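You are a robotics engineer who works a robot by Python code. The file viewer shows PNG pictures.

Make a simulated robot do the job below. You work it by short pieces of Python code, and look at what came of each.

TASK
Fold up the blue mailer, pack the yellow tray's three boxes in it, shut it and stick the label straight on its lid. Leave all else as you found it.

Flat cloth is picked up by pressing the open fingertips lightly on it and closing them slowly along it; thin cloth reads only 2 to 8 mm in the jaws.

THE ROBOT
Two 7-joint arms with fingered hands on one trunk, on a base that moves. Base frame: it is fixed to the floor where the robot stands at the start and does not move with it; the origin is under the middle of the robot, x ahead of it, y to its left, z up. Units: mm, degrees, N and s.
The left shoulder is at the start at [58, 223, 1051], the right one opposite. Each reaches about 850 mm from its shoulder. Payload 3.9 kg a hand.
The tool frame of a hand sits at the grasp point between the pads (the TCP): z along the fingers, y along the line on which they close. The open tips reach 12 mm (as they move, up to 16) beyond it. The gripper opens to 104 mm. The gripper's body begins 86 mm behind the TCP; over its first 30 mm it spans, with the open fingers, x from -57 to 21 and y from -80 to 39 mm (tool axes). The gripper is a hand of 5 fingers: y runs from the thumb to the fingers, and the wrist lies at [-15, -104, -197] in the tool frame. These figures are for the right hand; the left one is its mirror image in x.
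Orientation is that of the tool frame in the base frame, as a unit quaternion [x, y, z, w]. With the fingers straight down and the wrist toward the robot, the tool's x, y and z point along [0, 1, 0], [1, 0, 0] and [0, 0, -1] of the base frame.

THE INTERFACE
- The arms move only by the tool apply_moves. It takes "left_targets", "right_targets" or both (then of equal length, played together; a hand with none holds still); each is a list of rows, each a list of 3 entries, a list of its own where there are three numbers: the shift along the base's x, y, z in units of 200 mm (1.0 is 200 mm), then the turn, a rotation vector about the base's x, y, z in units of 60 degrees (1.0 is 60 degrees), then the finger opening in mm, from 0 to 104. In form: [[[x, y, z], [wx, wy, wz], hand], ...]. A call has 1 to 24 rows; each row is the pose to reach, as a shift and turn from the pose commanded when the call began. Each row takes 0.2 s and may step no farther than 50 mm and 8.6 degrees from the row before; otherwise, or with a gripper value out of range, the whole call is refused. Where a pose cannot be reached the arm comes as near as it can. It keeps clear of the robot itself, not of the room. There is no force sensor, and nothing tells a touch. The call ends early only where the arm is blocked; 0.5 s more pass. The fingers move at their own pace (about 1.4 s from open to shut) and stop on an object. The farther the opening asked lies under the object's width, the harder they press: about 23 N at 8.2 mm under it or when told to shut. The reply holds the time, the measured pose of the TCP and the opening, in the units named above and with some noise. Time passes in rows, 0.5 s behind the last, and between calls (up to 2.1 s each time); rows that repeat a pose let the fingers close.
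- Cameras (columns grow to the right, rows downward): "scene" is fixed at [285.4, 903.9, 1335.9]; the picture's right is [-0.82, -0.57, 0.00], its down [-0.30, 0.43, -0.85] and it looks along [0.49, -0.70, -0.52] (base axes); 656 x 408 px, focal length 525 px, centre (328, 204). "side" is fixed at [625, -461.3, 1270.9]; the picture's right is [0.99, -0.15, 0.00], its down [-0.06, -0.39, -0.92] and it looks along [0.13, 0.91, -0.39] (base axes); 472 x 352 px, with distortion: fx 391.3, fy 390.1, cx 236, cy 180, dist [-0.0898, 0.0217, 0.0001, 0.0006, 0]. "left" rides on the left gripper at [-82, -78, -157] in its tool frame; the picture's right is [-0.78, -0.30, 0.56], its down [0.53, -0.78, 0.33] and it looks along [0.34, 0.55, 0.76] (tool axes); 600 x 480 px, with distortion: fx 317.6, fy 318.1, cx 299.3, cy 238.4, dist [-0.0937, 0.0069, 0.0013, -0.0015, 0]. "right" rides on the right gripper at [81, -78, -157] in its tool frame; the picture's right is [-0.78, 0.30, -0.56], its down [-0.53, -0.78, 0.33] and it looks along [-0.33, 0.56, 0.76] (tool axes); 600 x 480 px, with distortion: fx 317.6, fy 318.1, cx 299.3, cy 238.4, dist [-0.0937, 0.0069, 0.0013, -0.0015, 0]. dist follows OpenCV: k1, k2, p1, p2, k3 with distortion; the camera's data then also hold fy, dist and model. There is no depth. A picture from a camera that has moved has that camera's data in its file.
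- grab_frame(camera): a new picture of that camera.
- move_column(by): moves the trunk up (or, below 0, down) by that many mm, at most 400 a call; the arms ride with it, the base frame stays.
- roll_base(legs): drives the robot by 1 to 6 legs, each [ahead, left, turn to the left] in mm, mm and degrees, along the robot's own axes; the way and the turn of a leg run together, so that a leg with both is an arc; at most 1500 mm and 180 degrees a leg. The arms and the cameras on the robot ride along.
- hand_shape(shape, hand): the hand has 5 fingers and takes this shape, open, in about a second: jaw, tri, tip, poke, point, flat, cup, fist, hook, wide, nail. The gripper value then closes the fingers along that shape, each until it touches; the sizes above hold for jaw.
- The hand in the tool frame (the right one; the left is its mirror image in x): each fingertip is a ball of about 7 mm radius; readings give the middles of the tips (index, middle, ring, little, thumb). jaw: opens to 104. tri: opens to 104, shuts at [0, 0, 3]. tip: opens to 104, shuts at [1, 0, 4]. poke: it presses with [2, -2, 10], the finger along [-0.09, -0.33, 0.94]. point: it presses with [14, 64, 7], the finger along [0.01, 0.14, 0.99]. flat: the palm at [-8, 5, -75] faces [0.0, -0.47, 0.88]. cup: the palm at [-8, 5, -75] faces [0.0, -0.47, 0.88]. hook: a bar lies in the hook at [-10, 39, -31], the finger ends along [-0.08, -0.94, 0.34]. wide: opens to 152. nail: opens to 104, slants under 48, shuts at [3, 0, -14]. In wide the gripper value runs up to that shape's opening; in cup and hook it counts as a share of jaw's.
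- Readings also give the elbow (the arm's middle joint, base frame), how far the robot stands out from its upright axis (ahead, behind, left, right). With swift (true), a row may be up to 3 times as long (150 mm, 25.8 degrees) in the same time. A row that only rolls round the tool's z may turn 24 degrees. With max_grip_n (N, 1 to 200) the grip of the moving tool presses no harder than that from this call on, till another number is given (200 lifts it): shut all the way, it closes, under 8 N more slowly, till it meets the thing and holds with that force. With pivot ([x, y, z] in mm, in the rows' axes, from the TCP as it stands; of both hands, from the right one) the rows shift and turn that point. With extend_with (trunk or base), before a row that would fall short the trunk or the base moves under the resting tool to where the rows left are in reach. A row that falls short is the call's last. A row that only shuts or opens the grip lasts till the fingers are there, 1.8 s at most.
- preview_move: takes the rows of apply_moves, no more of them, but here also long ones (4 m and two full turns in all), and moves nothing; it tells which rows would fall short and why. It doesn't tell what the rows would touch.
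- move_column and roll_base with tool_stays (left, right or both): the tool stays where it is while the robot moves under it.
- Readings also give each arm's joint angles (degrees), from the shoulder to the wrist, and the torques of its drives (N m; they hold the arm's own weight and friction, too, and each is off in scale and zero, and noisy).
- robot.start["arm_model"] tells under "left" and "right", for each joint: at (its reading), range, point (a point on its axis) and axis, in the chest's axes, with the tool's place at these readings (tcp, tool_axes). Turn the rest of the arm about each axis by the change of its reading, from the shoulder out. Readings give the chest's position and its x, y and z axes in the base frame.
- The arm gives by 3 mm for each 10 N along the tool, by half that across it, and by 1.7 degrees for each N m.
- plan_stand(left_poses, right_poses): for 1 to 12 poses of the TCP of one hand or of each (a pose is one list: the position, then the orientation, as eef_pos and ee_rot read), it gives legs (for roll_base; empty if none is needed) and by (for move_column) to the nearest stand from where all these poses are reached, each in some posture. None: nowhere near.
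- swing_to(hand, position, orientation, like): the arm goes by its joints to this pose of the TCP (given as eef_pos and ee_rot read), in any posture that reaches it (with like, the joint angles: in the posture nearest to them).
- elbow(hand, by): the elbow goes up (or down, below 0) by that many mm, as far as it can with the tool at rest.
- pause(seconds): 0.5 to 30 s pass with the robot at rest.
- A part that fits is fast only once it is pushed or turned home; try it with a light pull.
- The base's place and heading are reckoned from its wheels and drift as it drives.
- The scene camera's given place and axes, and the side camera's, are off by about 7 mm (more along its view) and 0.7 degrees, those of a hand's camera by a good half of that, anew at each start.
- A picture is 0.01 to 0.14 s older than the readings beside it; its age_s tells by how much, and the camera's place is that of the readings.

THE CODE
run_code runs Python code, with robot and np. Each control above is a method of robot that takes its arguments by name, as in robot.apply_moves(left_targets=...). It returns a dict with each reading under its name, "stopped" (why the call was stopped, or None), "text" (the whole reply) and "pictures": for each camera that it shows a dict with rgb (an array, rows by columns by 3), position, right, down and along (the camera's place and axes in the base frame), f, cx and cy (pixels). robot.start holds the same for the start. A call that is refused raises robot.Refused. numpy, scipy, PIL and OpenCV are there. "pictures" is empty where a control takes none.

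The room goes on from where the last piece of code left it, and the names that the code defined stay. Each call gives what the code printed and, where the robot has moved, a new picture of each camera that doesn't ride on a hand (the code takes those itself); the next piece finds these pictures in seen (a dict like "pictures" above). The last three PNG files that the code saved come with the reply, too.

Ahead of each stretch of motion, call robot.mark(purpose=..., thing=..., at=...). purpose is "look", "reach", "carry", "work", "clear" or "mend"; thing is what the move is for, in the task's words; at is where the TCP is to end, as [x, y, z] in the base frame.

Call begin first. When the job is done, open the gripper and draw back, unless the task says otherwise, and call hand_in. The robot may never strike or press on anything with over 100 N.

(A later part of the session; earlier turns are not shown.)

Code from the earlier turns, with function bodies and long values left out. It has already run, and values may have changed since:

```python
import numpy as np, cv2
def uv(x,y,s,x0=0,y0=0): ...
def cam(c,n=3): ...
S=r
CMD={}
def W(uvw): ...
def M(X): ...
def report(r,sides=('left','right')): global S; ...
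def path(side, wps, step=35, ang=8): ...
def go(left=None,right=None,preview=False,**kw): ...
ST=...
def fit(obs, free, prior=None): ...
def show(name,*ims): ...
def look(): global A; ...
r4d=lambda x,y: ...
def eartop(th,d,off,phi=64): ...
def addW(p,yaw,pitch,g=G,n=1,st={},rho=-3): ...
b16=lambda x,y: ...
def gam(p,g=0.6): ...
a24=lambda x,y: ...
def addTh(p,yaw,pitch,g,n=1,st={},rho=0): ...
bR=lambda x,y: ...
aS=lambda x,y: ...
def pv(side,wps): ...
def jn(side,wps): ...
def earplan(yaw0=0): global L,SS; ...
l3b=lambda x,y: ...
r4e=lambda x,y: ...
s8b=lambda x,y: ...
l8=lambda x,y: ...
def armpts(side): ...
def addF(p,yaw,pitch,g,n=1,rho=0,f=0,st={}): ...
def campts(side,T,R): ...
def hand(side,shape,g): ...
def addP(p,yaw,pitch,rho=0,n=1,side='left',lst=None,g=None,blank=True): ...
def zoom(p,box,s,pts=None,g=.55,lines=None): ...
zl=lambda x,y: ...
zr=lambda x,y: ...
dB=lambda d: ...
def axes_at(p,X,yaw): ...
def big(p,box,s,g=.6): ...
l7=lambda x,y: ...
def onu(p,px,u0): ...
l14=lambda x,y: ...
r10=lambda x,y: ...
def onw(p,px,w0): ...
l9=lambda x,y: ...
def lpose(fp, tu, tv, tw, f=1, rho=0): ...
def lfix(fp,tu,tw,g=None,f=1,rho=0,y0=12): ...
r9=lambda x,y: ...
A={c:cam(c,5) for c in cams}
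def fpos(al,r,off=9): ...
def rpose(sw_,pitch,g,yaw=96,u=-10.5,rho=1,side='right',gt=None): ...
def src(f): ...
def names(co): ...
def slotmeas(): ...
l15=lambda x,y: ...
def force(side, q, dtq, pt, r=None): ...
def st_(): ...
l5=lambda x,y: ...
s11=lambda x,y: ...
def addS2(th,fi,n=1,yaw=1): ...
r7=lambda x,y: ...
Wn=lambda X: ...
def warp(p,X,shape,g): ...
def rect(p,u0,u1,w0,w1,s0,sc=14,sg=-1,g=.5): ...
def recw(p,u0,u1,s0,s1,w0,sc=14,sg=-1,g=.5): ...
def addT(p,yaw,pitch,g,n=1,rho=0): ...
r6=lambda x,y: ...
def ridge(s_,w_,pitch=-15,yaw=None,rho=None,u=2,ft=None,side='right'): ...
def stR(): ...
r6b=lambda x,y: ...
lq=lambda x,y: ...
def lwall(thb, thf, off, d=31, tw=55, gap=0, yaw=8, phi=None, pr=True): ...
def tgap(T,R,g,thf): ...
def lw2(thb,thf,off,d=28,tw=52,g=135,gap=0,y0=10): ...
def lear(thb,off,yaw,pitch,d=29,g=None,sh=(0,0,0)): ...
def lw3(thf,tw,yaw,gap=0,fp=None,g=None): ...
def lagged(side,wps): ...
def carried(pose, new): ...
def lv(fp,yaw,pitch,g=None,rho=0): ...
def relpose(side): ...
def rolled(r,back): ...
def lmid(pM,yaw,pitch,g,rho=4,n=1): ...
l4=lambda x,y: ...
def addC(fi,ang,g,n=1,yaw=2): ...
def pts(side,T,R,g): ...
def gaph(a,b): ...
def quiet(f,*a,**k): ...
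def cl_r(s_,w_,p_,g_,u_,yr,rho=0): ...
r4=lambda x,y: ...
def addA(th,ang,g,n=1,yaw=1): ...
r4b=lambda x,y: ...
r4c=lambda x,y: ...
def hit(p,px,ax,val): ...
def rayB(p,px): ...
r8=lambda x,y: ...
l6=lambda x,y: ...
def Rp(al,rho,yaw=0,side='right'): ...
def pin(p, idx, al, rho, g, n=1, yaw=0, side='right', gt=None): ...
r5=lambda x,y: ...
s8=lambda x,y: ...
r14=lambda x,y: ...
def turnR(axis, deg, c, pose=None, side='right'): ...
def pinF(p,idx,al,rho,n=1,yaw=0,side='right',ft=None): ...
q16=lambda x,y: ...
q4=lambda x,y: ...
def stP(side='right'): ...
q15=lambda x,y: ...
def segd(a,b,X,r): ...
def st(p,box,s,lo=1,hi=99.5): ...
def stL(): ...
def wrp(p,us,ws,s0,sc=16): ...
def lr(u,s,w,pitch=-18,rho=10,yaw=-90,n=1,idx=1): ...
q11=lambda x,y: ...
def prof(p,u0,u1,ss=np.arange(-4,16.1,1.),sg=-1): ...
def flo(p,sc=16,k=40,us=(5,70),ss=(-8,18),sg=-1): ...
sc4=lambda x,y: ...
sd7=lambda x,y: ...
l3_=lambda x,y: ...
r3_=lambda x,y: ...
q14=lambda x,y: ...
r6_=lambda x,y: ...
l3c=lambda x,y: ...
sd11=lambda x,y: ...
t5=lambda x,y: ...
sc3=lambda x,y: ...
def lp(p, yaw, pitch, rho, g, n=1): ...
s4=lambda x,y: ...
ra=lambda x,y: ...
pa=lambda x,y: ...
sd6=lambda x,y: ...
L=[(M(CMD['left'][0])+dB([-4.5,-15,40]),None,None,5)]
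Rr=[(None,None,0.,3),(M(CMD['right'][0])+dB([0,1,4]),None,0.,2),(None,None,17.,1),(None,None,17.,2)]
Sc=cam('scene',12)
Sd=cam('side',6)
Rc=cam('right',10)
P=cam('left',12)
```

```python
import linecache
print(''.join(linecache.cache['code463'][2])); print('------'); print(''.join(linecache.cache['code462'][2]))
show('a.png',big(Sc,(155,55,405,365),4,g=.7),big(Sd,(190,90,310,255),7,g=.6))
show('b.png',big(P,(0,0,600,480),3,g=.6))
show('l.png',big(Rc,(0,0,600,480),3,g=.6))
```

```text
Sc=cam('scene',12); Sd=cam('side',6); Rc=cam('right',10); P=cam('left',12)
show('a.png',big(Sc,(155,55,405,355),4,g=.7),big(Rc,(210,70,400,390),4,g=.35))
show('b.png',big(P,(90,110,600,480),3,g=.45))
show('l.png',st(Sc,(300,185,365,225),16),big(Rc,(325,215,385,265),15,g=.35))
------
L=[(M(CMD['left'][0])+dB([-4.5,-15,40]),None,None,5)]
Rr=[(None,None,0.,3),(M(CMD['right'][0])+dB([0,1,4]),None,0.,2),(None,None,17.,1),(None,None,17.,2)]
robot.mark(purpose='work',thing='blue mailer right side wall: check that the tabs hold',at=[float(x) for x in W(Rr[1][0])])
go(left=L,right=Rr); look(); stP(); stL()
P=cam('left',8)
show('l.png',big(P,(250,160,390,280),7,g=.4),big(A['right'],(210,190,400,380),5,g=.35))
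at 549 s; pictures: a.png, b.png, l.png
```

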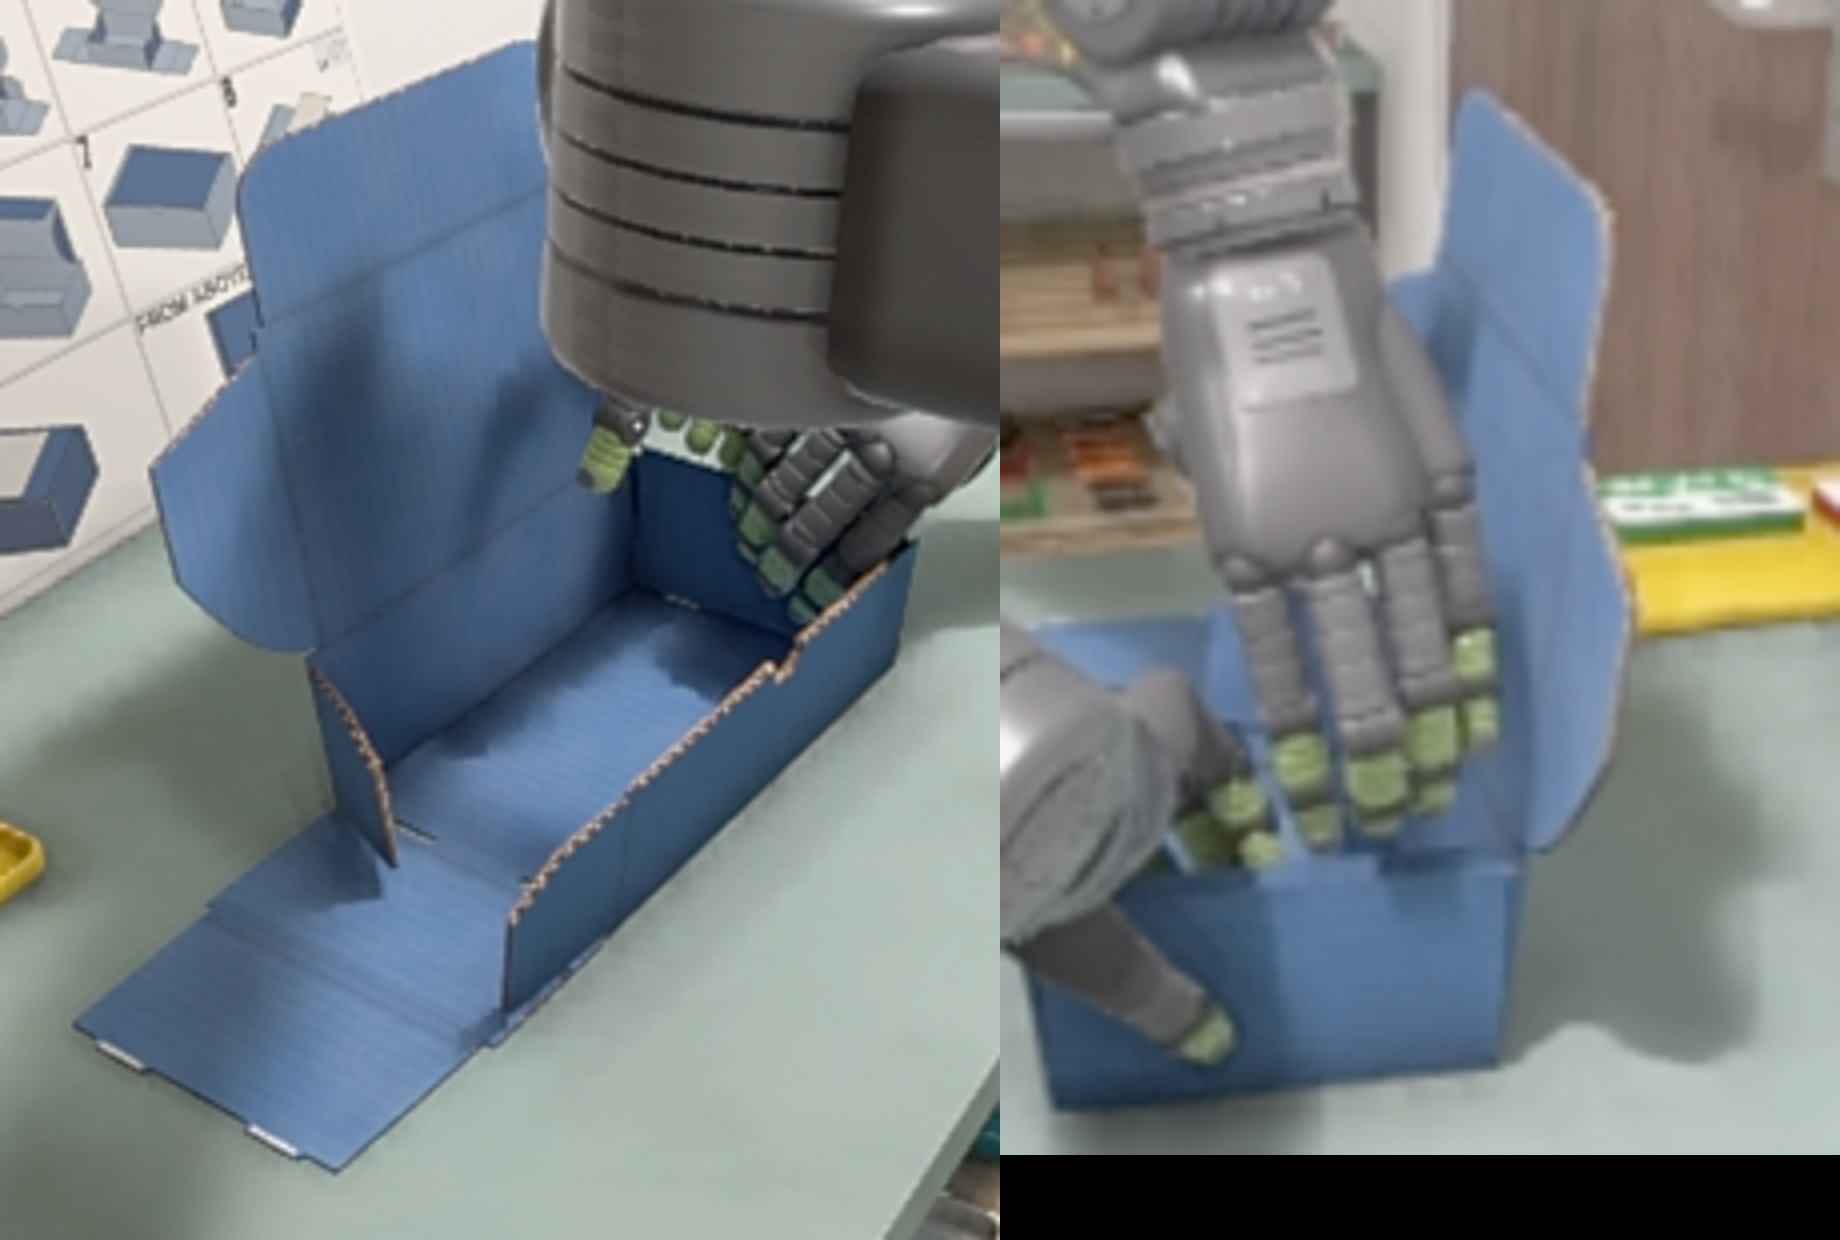

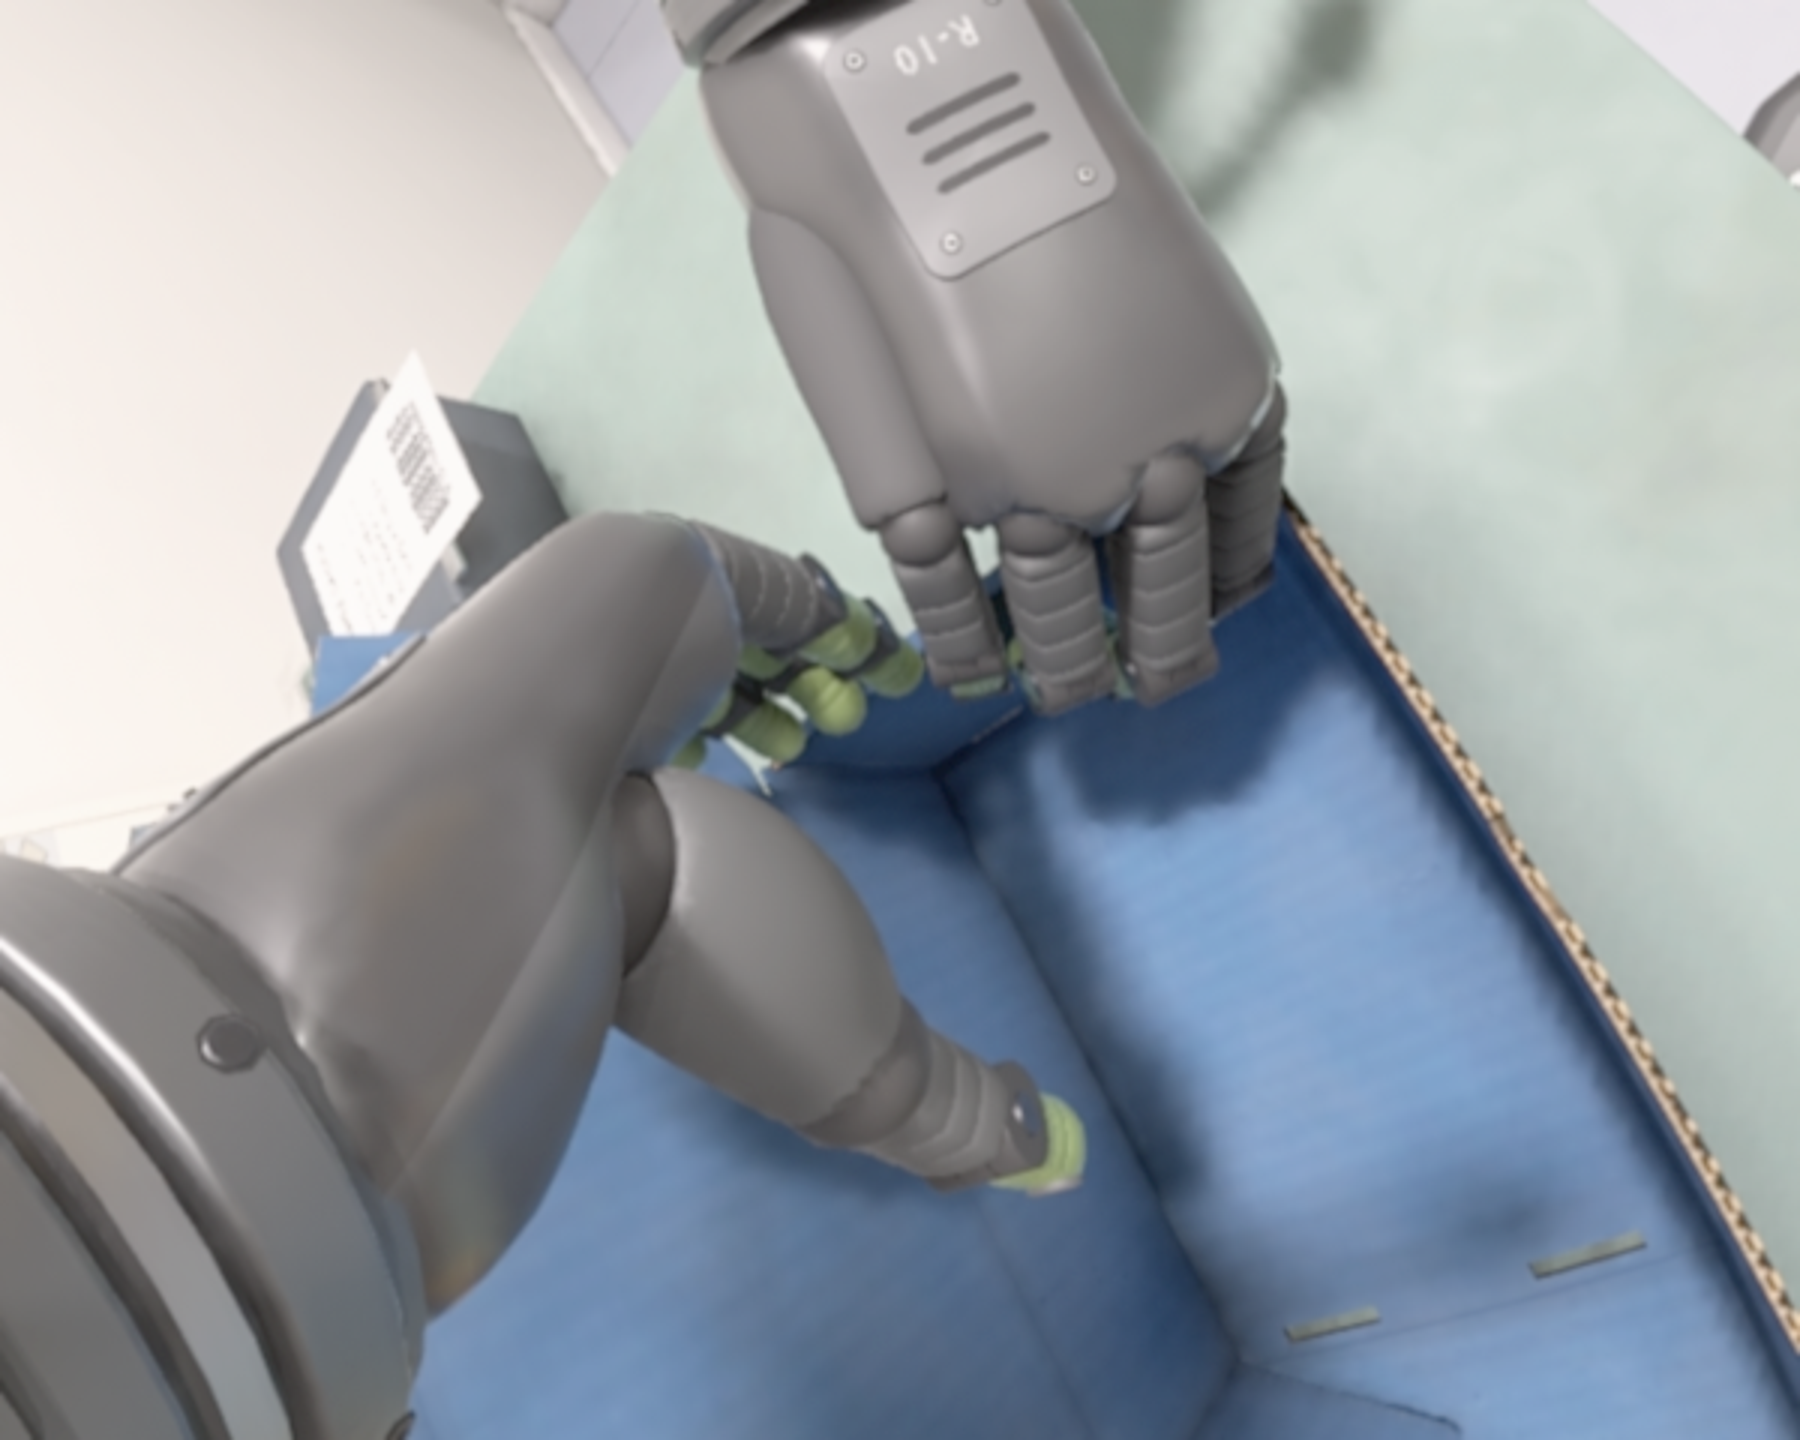

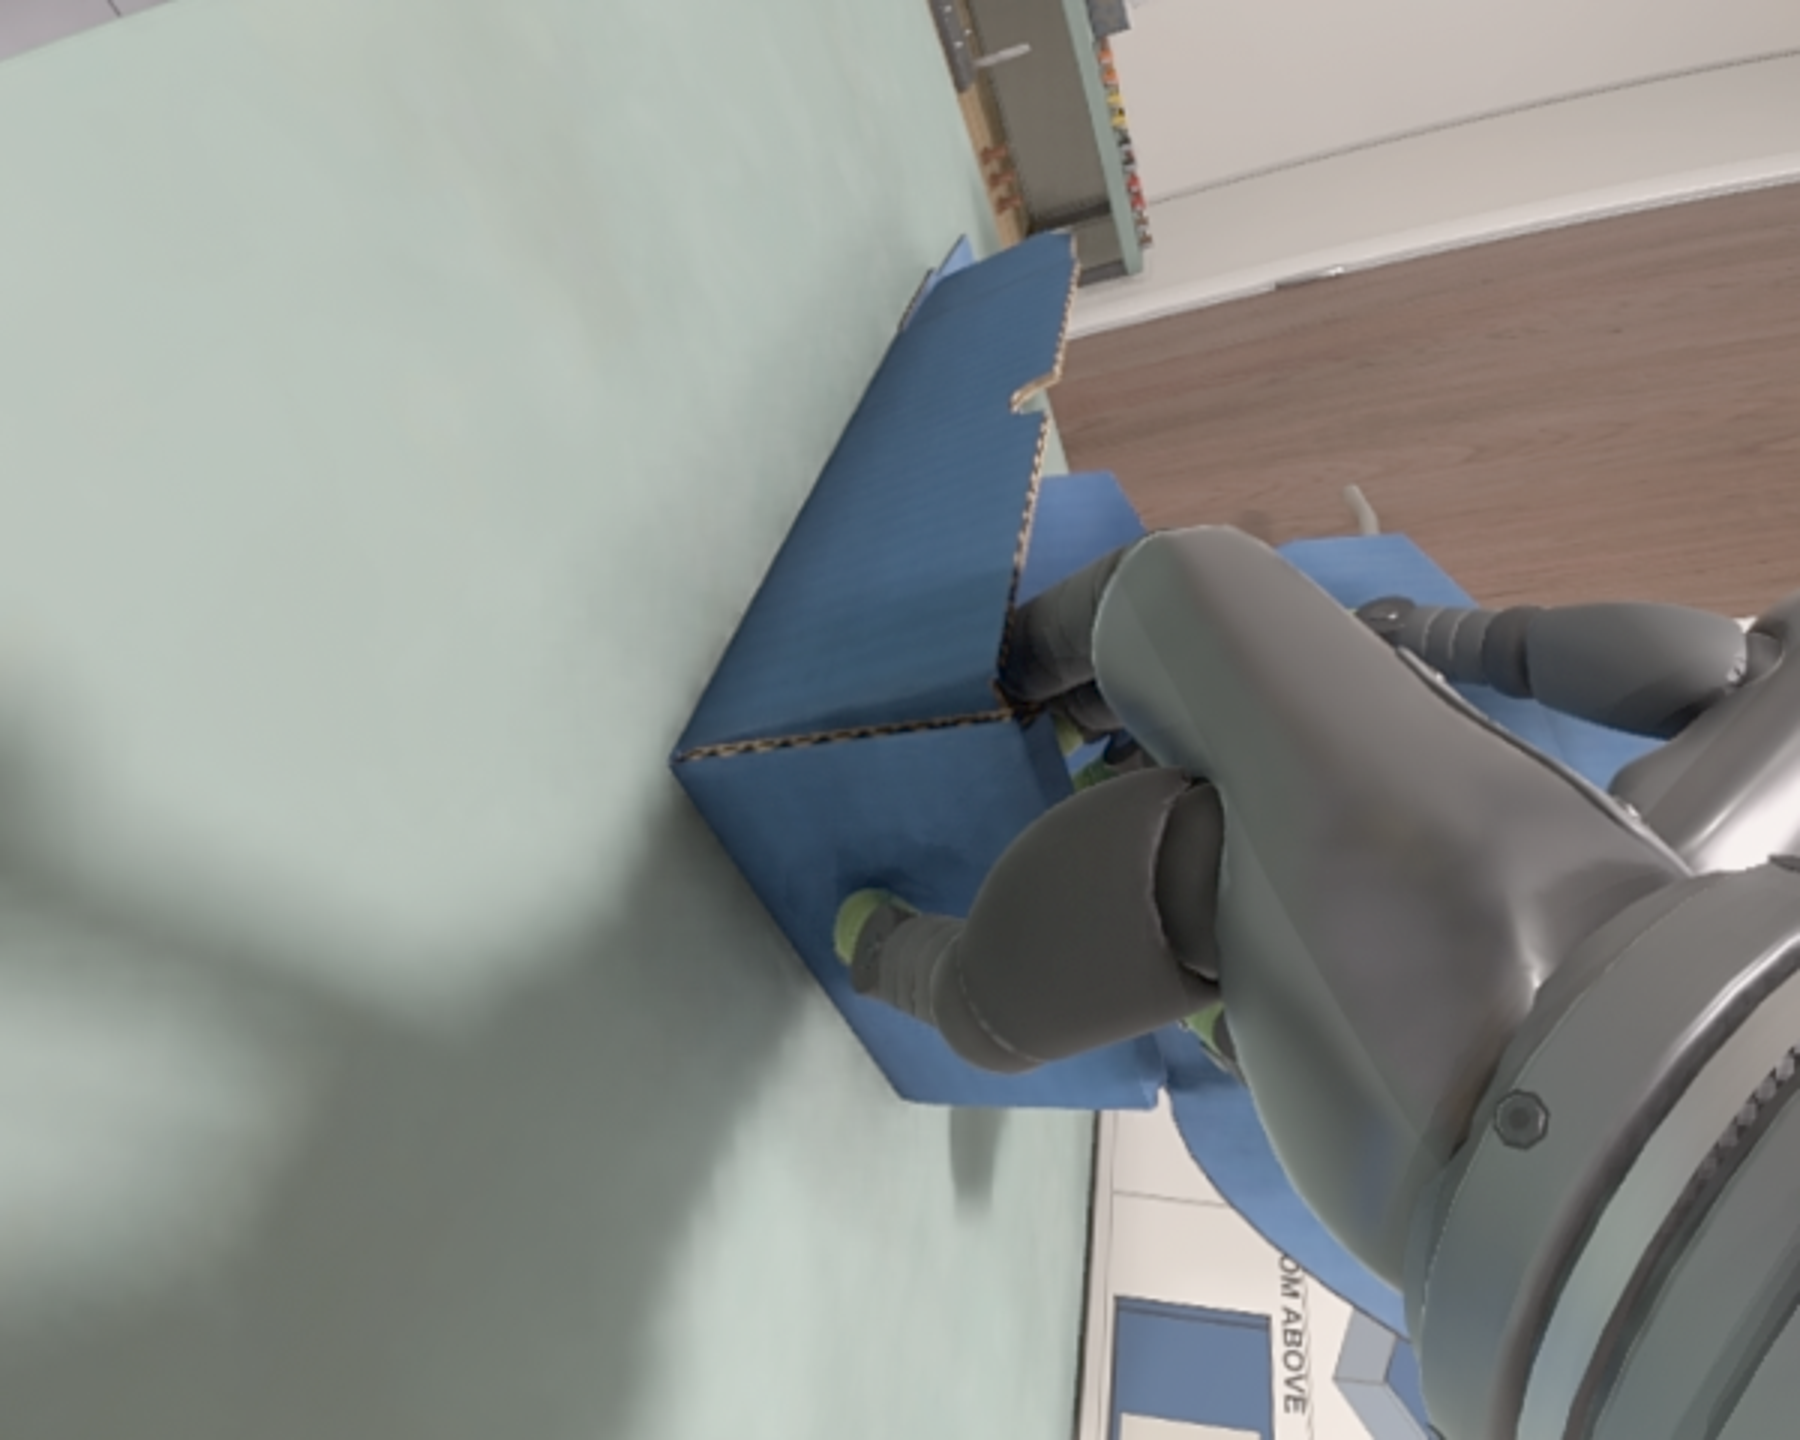

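```python
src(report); print(S['text']); print([k for k in S]); print([k for k in robot.start]); print(dir(robot))
s4=lambda x,y:np.array(uv(x,y,4,155,55)); l3=lambda x,y:np.array(uv(x,y,3,90,110)); r4=lambda x,y:np.array(uv(x-1000,y,4,210,70))
obs=[(Sc,s4(73,1023),'inL',(60,248)),(Sc,s4(337,1171),'inL',(-60,248)),(Sc,s4(151,468),'dustL',(236,155.3)),(Sc,s4(511,918),'earLF',(-116.5,166.7)),(Sc,s4(505,1015),'earLF',(-72,166.7)),(Sc,s4(800,641),'front',(-134,-11,-1)),
(Sc,s4(396,866),'earLB',(71,166.7)),(Sc,s4(382,770),'earLB',(116.5,166.7)),(Sc,s4(893,664),'outR',(-68,-107,-2)),
(P,l3(1258,935),'base',(-21.2,98.8)),(P,l3(1378,914),'base',(-48.8,103.3)),(P,l3(1013,999),'base',(48.8,98.8)),(P,l3(1111,990),'base',(21.2,103.3)),
(Rc,r4(1053,738),'outR',(-68,-107,-2)),(Rc,r4(1362,1183),'outR',(68,-107,-2)),(Rc,r4(1550,268),'front',(-134,-11,-1))]
ST.update(roll=0,w=0)
fit(obs,['u','v','yaw','front','back','earLF','earLB']); yB=ST['yaw']; stP(); stL()
```

```text
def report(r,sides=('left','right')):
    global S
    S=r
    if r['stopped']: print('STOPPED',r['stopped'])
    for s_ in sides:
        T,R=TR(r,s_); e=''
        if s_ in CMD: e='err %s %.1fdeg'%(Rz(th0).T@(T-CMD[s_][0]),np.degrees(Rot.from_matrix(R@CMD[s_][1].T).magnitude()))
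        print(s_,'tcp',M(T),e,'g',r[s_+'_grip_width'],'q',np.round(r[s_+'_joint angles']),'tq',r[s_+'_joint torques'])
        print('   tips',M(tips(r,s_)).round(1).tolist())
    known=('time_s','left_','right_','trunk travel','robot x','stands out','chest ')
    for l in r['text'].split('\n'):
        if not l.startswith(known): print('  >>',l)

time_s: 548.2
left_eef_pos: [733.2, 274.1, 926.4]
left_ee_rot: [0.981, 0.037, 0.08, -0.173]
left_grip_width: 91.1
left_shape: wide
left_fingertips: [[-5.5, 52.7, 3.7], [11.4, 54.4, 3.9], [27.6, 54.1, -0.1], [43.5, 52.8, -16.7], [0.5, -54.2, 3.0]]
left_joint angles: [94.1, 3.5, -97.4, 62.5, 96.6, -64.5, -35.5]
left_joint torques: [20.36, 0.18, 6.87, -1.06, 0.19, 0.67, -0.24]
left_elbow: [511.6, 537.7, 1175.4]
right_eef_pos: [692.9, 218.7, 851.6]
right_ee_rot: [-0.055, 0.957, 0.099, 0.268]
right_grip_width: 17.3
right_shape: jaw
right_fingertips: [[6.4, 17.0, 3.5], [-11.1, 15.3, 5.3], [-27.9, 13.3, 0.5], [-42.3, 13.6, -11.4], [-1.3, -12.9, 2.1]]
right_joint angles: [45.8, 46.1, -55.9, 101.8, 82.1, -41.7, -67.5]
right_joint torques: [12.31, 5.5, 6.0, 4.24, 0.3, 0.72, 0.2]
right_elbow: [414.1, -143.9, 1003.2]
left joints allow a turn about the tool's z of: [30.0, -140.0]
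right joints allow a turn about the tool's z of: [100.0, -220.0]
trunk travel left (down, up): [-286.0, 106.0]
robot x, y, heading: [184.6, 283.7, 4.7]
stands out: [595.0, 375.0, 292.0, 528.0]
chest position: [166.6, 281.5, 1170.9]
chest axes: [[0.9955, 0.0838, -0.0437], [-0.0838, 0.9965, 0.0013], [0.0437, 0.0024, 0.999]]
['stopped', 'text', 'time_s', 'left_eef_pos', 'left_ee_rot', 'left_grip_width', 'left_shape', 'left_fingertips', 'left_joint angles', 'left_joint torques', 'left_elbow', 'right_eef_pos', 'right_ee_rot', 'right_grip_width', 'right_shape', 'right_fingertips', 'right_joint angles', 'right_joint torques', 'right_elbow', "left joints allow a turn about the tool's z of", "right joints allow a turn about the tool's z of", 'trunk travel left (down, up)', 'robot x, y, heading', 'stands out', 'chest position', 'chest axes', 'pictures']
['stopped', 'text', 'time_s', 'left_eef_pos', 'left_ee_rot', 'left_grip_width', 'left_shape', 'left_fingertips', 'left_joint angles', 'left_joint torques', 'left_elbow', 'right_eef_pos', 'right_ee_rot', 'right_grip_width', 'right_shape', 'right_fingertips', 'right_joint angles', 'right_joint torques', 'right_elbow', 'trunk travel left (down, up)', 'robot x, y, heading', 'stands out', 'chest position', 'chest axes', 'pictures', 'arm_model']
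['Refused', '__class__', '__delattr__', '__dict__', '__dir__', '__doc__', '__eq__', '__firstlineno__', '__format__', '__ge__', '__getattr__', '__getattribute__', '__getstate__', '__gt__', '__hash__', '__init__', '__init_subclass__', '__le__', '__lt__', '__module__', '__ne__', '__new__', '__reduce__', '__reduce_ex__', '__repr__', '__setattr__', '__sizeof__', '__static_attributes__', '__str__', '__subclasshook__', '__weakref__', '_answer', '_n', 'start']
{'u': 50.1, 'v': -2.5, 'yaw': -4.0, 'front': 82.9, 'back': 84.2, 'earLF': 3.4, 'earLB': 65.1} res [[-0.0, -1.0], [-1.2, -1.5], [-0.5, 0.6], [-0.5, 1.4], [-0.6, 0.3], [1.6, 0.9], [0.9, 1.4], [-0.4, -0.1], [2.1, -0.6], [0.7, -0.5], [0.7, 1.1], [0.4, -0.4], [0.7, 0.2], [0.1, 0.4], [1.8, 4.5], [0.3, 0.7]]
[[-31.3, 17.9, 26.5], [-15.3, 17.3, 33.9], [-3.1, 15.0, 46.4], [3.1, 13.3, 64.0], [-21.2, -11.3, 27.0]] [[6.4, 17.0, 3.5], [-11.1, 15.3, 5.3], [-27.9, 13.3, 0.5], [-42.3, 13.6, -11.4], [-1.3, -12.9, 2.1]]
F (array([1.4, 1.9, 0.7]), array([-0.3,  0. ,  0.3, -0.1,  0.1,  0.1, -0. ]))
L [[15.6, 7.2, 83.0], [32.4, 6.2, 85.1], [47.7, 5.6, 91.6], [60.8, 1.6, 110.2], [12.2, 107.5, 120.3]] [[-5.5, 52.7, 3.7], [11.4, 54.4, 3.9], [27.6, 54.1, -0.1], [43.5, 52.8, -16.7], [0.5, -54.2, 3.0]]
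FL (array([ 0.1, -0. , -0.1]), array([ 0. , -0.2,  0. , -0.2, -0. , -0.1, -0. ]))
at 549 s; pictures: none, as the robot has not moved
```

```python
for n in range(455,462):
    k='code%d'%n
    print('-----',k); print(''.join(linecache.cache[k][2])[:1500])
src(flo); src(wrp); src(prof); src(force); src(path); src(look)
print(hit(P,l3(700,412),2,1),hit(P,l3(752,377),2,1))
```

```text
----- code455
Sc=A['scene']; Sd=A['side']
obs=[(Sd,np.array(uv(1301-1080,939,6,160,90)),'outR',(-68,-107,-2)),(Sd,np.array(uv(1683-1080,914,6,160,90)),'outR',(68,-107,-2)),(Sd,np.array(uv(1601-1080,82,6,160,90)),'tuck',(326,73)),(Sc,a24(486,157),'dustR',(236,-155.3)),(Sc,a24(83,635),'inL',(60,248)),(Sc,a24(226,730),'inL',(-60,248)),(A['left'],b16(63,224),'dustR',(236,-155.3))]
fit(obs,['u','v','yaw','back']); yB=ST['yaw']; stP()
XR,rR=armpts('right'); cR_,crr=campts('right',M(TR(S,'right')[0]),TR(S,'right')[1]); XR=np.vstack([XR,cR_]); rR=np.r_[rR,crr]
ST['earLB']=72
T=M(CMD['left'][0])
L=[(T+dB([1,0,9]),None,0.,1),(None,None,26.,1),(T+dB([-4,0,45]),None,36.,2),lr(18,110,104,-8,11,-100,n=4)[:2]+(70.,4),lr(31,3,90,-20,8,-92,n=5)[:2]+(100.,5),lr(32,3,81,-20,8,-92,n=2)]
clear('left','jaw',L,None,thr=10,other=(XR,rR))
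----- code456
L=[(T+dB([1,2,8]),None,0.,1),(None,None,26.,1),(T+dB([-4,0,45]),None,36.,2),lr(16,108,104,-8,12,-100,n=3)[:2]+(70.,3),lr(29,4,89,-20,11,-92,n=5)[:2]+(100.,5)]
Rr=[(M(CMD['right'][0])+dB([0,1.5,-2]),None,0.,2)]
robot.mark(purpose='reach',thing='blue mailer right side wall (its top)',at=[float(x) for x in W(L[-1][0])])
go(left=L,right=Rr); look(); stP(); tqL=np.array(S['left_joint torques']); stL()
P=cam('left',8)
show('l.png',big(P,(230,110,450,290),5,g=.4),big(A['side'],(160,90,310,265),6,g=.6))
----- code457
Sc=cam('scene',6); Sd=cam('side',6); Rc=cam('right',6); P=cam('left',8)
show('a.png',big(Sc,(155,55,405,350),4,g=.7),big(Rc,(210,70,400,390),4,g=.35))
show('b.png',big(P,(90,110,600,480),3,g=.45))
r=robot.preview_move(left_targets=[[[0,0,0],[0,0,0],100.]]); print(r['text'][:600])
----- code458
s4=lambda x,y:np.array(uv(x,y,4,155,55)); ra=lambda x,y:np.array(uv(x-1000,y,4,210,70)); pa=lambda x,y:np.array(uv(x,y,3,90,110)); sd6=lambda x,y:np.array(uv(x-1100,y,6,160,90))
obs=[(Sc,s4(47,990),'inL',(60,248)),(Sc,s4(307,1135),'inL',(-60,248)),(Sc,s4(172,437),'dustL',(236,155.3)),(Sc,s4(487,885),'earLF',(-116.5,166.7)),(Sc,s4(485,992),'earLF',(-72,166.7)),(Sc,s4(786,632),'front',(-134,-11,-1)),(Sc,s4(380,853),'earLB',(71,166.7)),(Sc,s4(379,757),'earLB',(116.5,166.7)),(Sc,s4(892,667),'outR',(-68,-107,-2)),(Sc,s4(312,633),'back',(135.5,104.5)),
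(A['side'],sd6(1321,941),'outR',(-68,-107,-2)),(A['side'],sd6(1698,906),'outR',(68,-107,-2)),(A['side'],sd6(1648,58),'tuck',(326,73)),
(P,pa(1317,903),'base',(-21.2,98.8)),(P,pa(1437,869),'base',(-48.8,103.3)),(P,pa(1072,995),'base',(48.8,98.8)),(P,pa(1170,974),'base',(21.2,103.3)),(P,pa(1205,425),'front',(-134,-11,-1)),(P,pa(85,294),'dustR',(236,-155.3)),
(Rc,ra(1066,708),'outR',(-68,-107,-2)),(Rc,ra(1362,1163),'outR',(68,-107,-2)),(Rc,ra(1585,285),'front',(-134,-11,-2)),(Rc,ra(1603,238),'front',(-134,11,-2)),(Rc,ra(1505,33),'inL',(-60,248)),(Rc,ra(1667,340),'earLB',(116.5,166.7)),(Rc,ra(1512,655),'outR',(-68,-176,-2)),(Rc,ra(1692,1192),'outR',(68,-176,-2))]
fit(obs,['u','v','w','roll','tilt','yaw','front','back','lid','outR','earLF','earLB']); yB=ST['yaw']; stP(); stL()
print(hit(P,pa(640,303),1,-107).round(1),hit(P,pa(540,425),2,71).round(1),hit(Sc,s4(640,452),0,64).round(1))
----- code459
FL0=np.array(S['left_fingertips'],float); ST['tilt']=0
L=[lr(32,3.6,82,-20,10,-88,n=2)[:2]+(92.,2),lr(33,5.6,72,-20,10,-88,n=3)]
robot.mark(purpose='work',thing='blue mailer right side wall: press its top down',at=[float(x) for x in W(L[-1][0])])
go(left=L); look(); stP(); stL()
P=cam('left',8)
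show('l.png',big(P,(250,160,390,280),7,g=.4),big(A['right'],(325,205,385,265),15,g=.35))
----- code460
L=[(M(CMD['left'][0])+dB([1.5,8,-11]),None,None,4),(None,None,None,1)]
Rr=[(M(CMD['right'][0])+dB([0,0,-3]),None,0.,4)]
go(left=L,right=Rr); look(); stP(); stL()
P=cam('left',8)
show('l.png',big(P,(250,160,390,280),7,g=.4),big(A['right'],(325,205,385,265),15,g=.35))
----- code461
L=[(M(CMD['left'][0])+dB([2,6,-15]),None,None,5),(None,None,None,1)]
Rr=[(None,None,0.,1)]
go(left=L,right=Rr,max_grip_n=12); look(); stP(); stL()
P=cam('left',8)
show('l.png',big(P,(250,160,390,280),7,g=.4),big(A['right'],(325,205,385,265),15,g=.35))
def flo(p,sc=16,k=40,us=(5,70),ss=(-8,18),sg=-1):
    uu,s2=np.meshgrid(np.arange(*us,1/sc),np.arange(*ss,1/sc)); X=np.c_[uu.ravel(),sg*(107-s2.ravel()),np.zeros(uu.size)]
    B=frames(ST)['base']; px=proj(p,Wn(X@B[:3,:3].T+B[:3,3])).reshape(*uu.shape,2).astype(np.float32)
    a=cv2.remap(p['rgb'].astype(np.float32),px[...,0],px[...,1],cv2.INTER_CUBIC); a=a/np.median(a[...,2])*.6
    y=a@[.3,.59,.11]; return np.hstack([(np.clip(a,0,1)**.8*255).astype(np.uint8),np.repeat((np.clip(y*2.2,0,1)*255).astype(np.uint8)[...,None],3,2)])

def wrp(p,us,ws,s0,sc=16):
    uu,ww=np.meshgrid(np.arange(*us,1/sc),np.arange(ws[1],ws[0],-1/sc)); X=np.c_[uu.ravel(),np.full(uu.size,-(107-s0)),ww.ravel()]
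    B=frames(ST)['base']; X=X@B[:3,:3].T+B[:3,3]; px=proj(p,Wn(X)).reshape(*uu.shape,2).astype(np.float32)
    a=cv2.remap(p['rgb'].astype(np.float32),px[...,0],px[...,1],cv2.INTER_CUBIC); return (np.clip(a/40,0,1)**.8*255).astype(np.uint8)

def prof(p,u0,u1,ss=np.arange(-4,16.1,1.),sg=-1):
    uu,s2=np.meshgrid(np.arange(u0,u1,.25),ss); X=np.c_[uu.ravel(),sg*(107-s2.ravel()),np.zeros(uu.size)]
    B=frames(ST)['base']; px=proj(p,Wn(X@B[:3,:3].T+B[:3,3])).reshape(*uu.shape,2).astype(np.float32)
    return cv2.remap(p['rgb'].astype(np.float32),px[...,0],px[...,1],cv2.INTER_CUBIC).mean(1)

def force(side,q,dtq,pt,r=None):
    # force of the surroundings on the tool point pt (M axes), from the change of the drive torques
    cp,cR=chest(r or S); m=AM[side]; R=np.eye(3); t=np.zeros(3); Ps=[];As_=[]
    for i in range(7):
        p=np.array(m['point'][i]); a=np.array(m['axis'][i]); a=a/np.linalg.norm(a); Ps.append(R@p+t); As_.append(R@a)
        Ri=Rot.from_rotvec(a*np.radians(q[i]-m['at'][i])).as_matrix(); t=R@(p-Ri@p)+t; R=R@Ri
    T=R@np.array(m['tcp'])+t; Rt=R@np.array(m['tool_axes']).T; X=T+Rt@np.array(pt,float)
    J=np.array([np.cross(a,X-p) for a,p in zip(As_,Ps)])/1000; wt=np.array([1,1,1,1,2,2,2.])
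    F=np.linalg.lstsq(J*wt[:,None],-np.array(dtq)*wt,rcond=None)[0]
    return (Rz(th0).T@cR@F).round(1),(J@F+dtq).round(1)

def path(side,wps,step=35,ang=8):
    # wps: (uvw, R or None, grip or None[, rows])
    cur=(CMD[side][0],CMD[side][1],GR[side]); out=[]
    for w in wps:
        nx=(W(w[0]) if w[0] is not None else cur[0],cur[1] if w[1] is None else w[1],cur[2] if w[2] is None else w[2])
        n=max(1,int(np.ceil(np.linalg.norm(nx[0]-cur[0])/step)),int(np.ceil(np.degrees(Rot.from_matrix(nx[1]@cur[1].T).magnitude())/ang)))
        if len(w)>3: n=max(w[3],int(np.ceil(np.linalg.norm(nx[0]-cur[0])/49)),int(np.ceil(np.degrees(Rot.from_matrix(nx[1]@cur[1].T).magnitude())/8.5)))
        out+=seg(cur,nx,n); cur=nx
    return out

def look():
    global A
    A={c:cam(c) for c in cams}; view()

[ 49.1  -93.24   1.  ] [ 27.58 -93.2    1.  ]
at 549 s; pictures: none, as the robot has not moved
```

```python
LOG=[]
_report=report
FL0=np.array(S['left_fingertips'],float)
L=[(None,None,None,3),lr(32,4.5,81,-20,10,-88,n=1),lr(33,7,72,-20,10,-88,n=3)]
Rr=[(M(CMD['right'][0])+dB([0,-.5,-2]),None,0.,3)]
robot.mark(purpose='work',thing='blue mailer right side wall: press the inner wall out and its top down',at=[float(x) for x in W(L[-1][0])])
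go(left=L,right=Rr,max_grip_n=12); look(); stP(); stL()
P=cam('left',8)
show('l.png',big(P,(250,160,390,280),7,g=.4),big(A['right'],(315,205,385,265),14,g=.35))
```

```text
[[15.2, 5.4, 78.8], [32.0, 4.5, 81.0], [47.3, 4.0, 87.6], [60.3, 0.1, 106.2], [11.2, 105.8, 115.9]]
[[16.2, 7.9, 69.8], [33.0, 7.0, 72.0], [48.3, 6.5, 78.6], [61.3, 2.6, 97.2], [12.2, 108.3, 106.9]]
left tcp [ 62.02 -56.91  97.71] err [-0.7  -2.73  7.06] 1.3deg g 90.8 q [ 93.   4. -98.  63.  97. -62. -36.] tq [12.42, 1.0, 1.53, -0.88, -0.61, -0.27, -0.3]
   tips [[58.3, -105.3, 76.8], [75.3, -107.7, 79.2], [90.6, -109.2, 85.8], [103.3, -113.5, 104.5], [61.6, -4.5, 111.8]]
right tcp [  17.05 -106.36   29.41] err [-0.73 -0.01  1.62] 0.3deg g 10.0 q [ 46.  46. -56. 101.  82. -41. -68.] tq [10.77, 5.33, 4.74, 4.76, 0.39, 0.22, 0.24]
   tips [[12.6, -93.8, 25.1], [28.0, -94.4, 33.1], [38.3, -96.4, 45.5], [45.9, -97.3, 63.5], [19.2, -113.9, 28.1]]
  >> left joints allow a turn about the tool's z of: [30.0, -140.0]
  >> right joints allow a turn about the tool's z of: [100.0, -220.0]
[[-31.0, 13.3, 26.1], [-15.7, 13.8, 34.1], [-5.2, 12.5, 46.5], [2.4, 12.2, 64.5], [-23.0, -6.3, 29.1]] [[6.3, 12.0, 3.5], [-11.0, 11.5, 4.7], [-26.4, 10.7, -0.7], [-42.3, 12.1, -11.9], [-1.3, -7.8, 0.9]]
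F (array([3.6, 1.6, 2.2]), array([-0.4,  0. ,  0.3,  0.1, -0. ,  0.1, -0.1]))
L [[15.4, 5.0, 77.8], [32.5, 3.8, 80.2], [47.8, 3.4, 86.8], [60.8, -0.0, 105.5], [11.7, 105.9, 112.8]] [[-5.8, 52.4, 3.9], [11.4, 54.4, 3.9], [27.6, 54.1, -0.1], [43.5, 52.8, -16.7], [0.5, -54.2, 3.0]]
FL (array([-2.3,  0.5, 15.7]), array([-0.2,  0.2,  0.3,  0.3, -0.1,  0. , -0. ]))
at 551 s; pictures: scene, side, a.png, b.png, l.png
```

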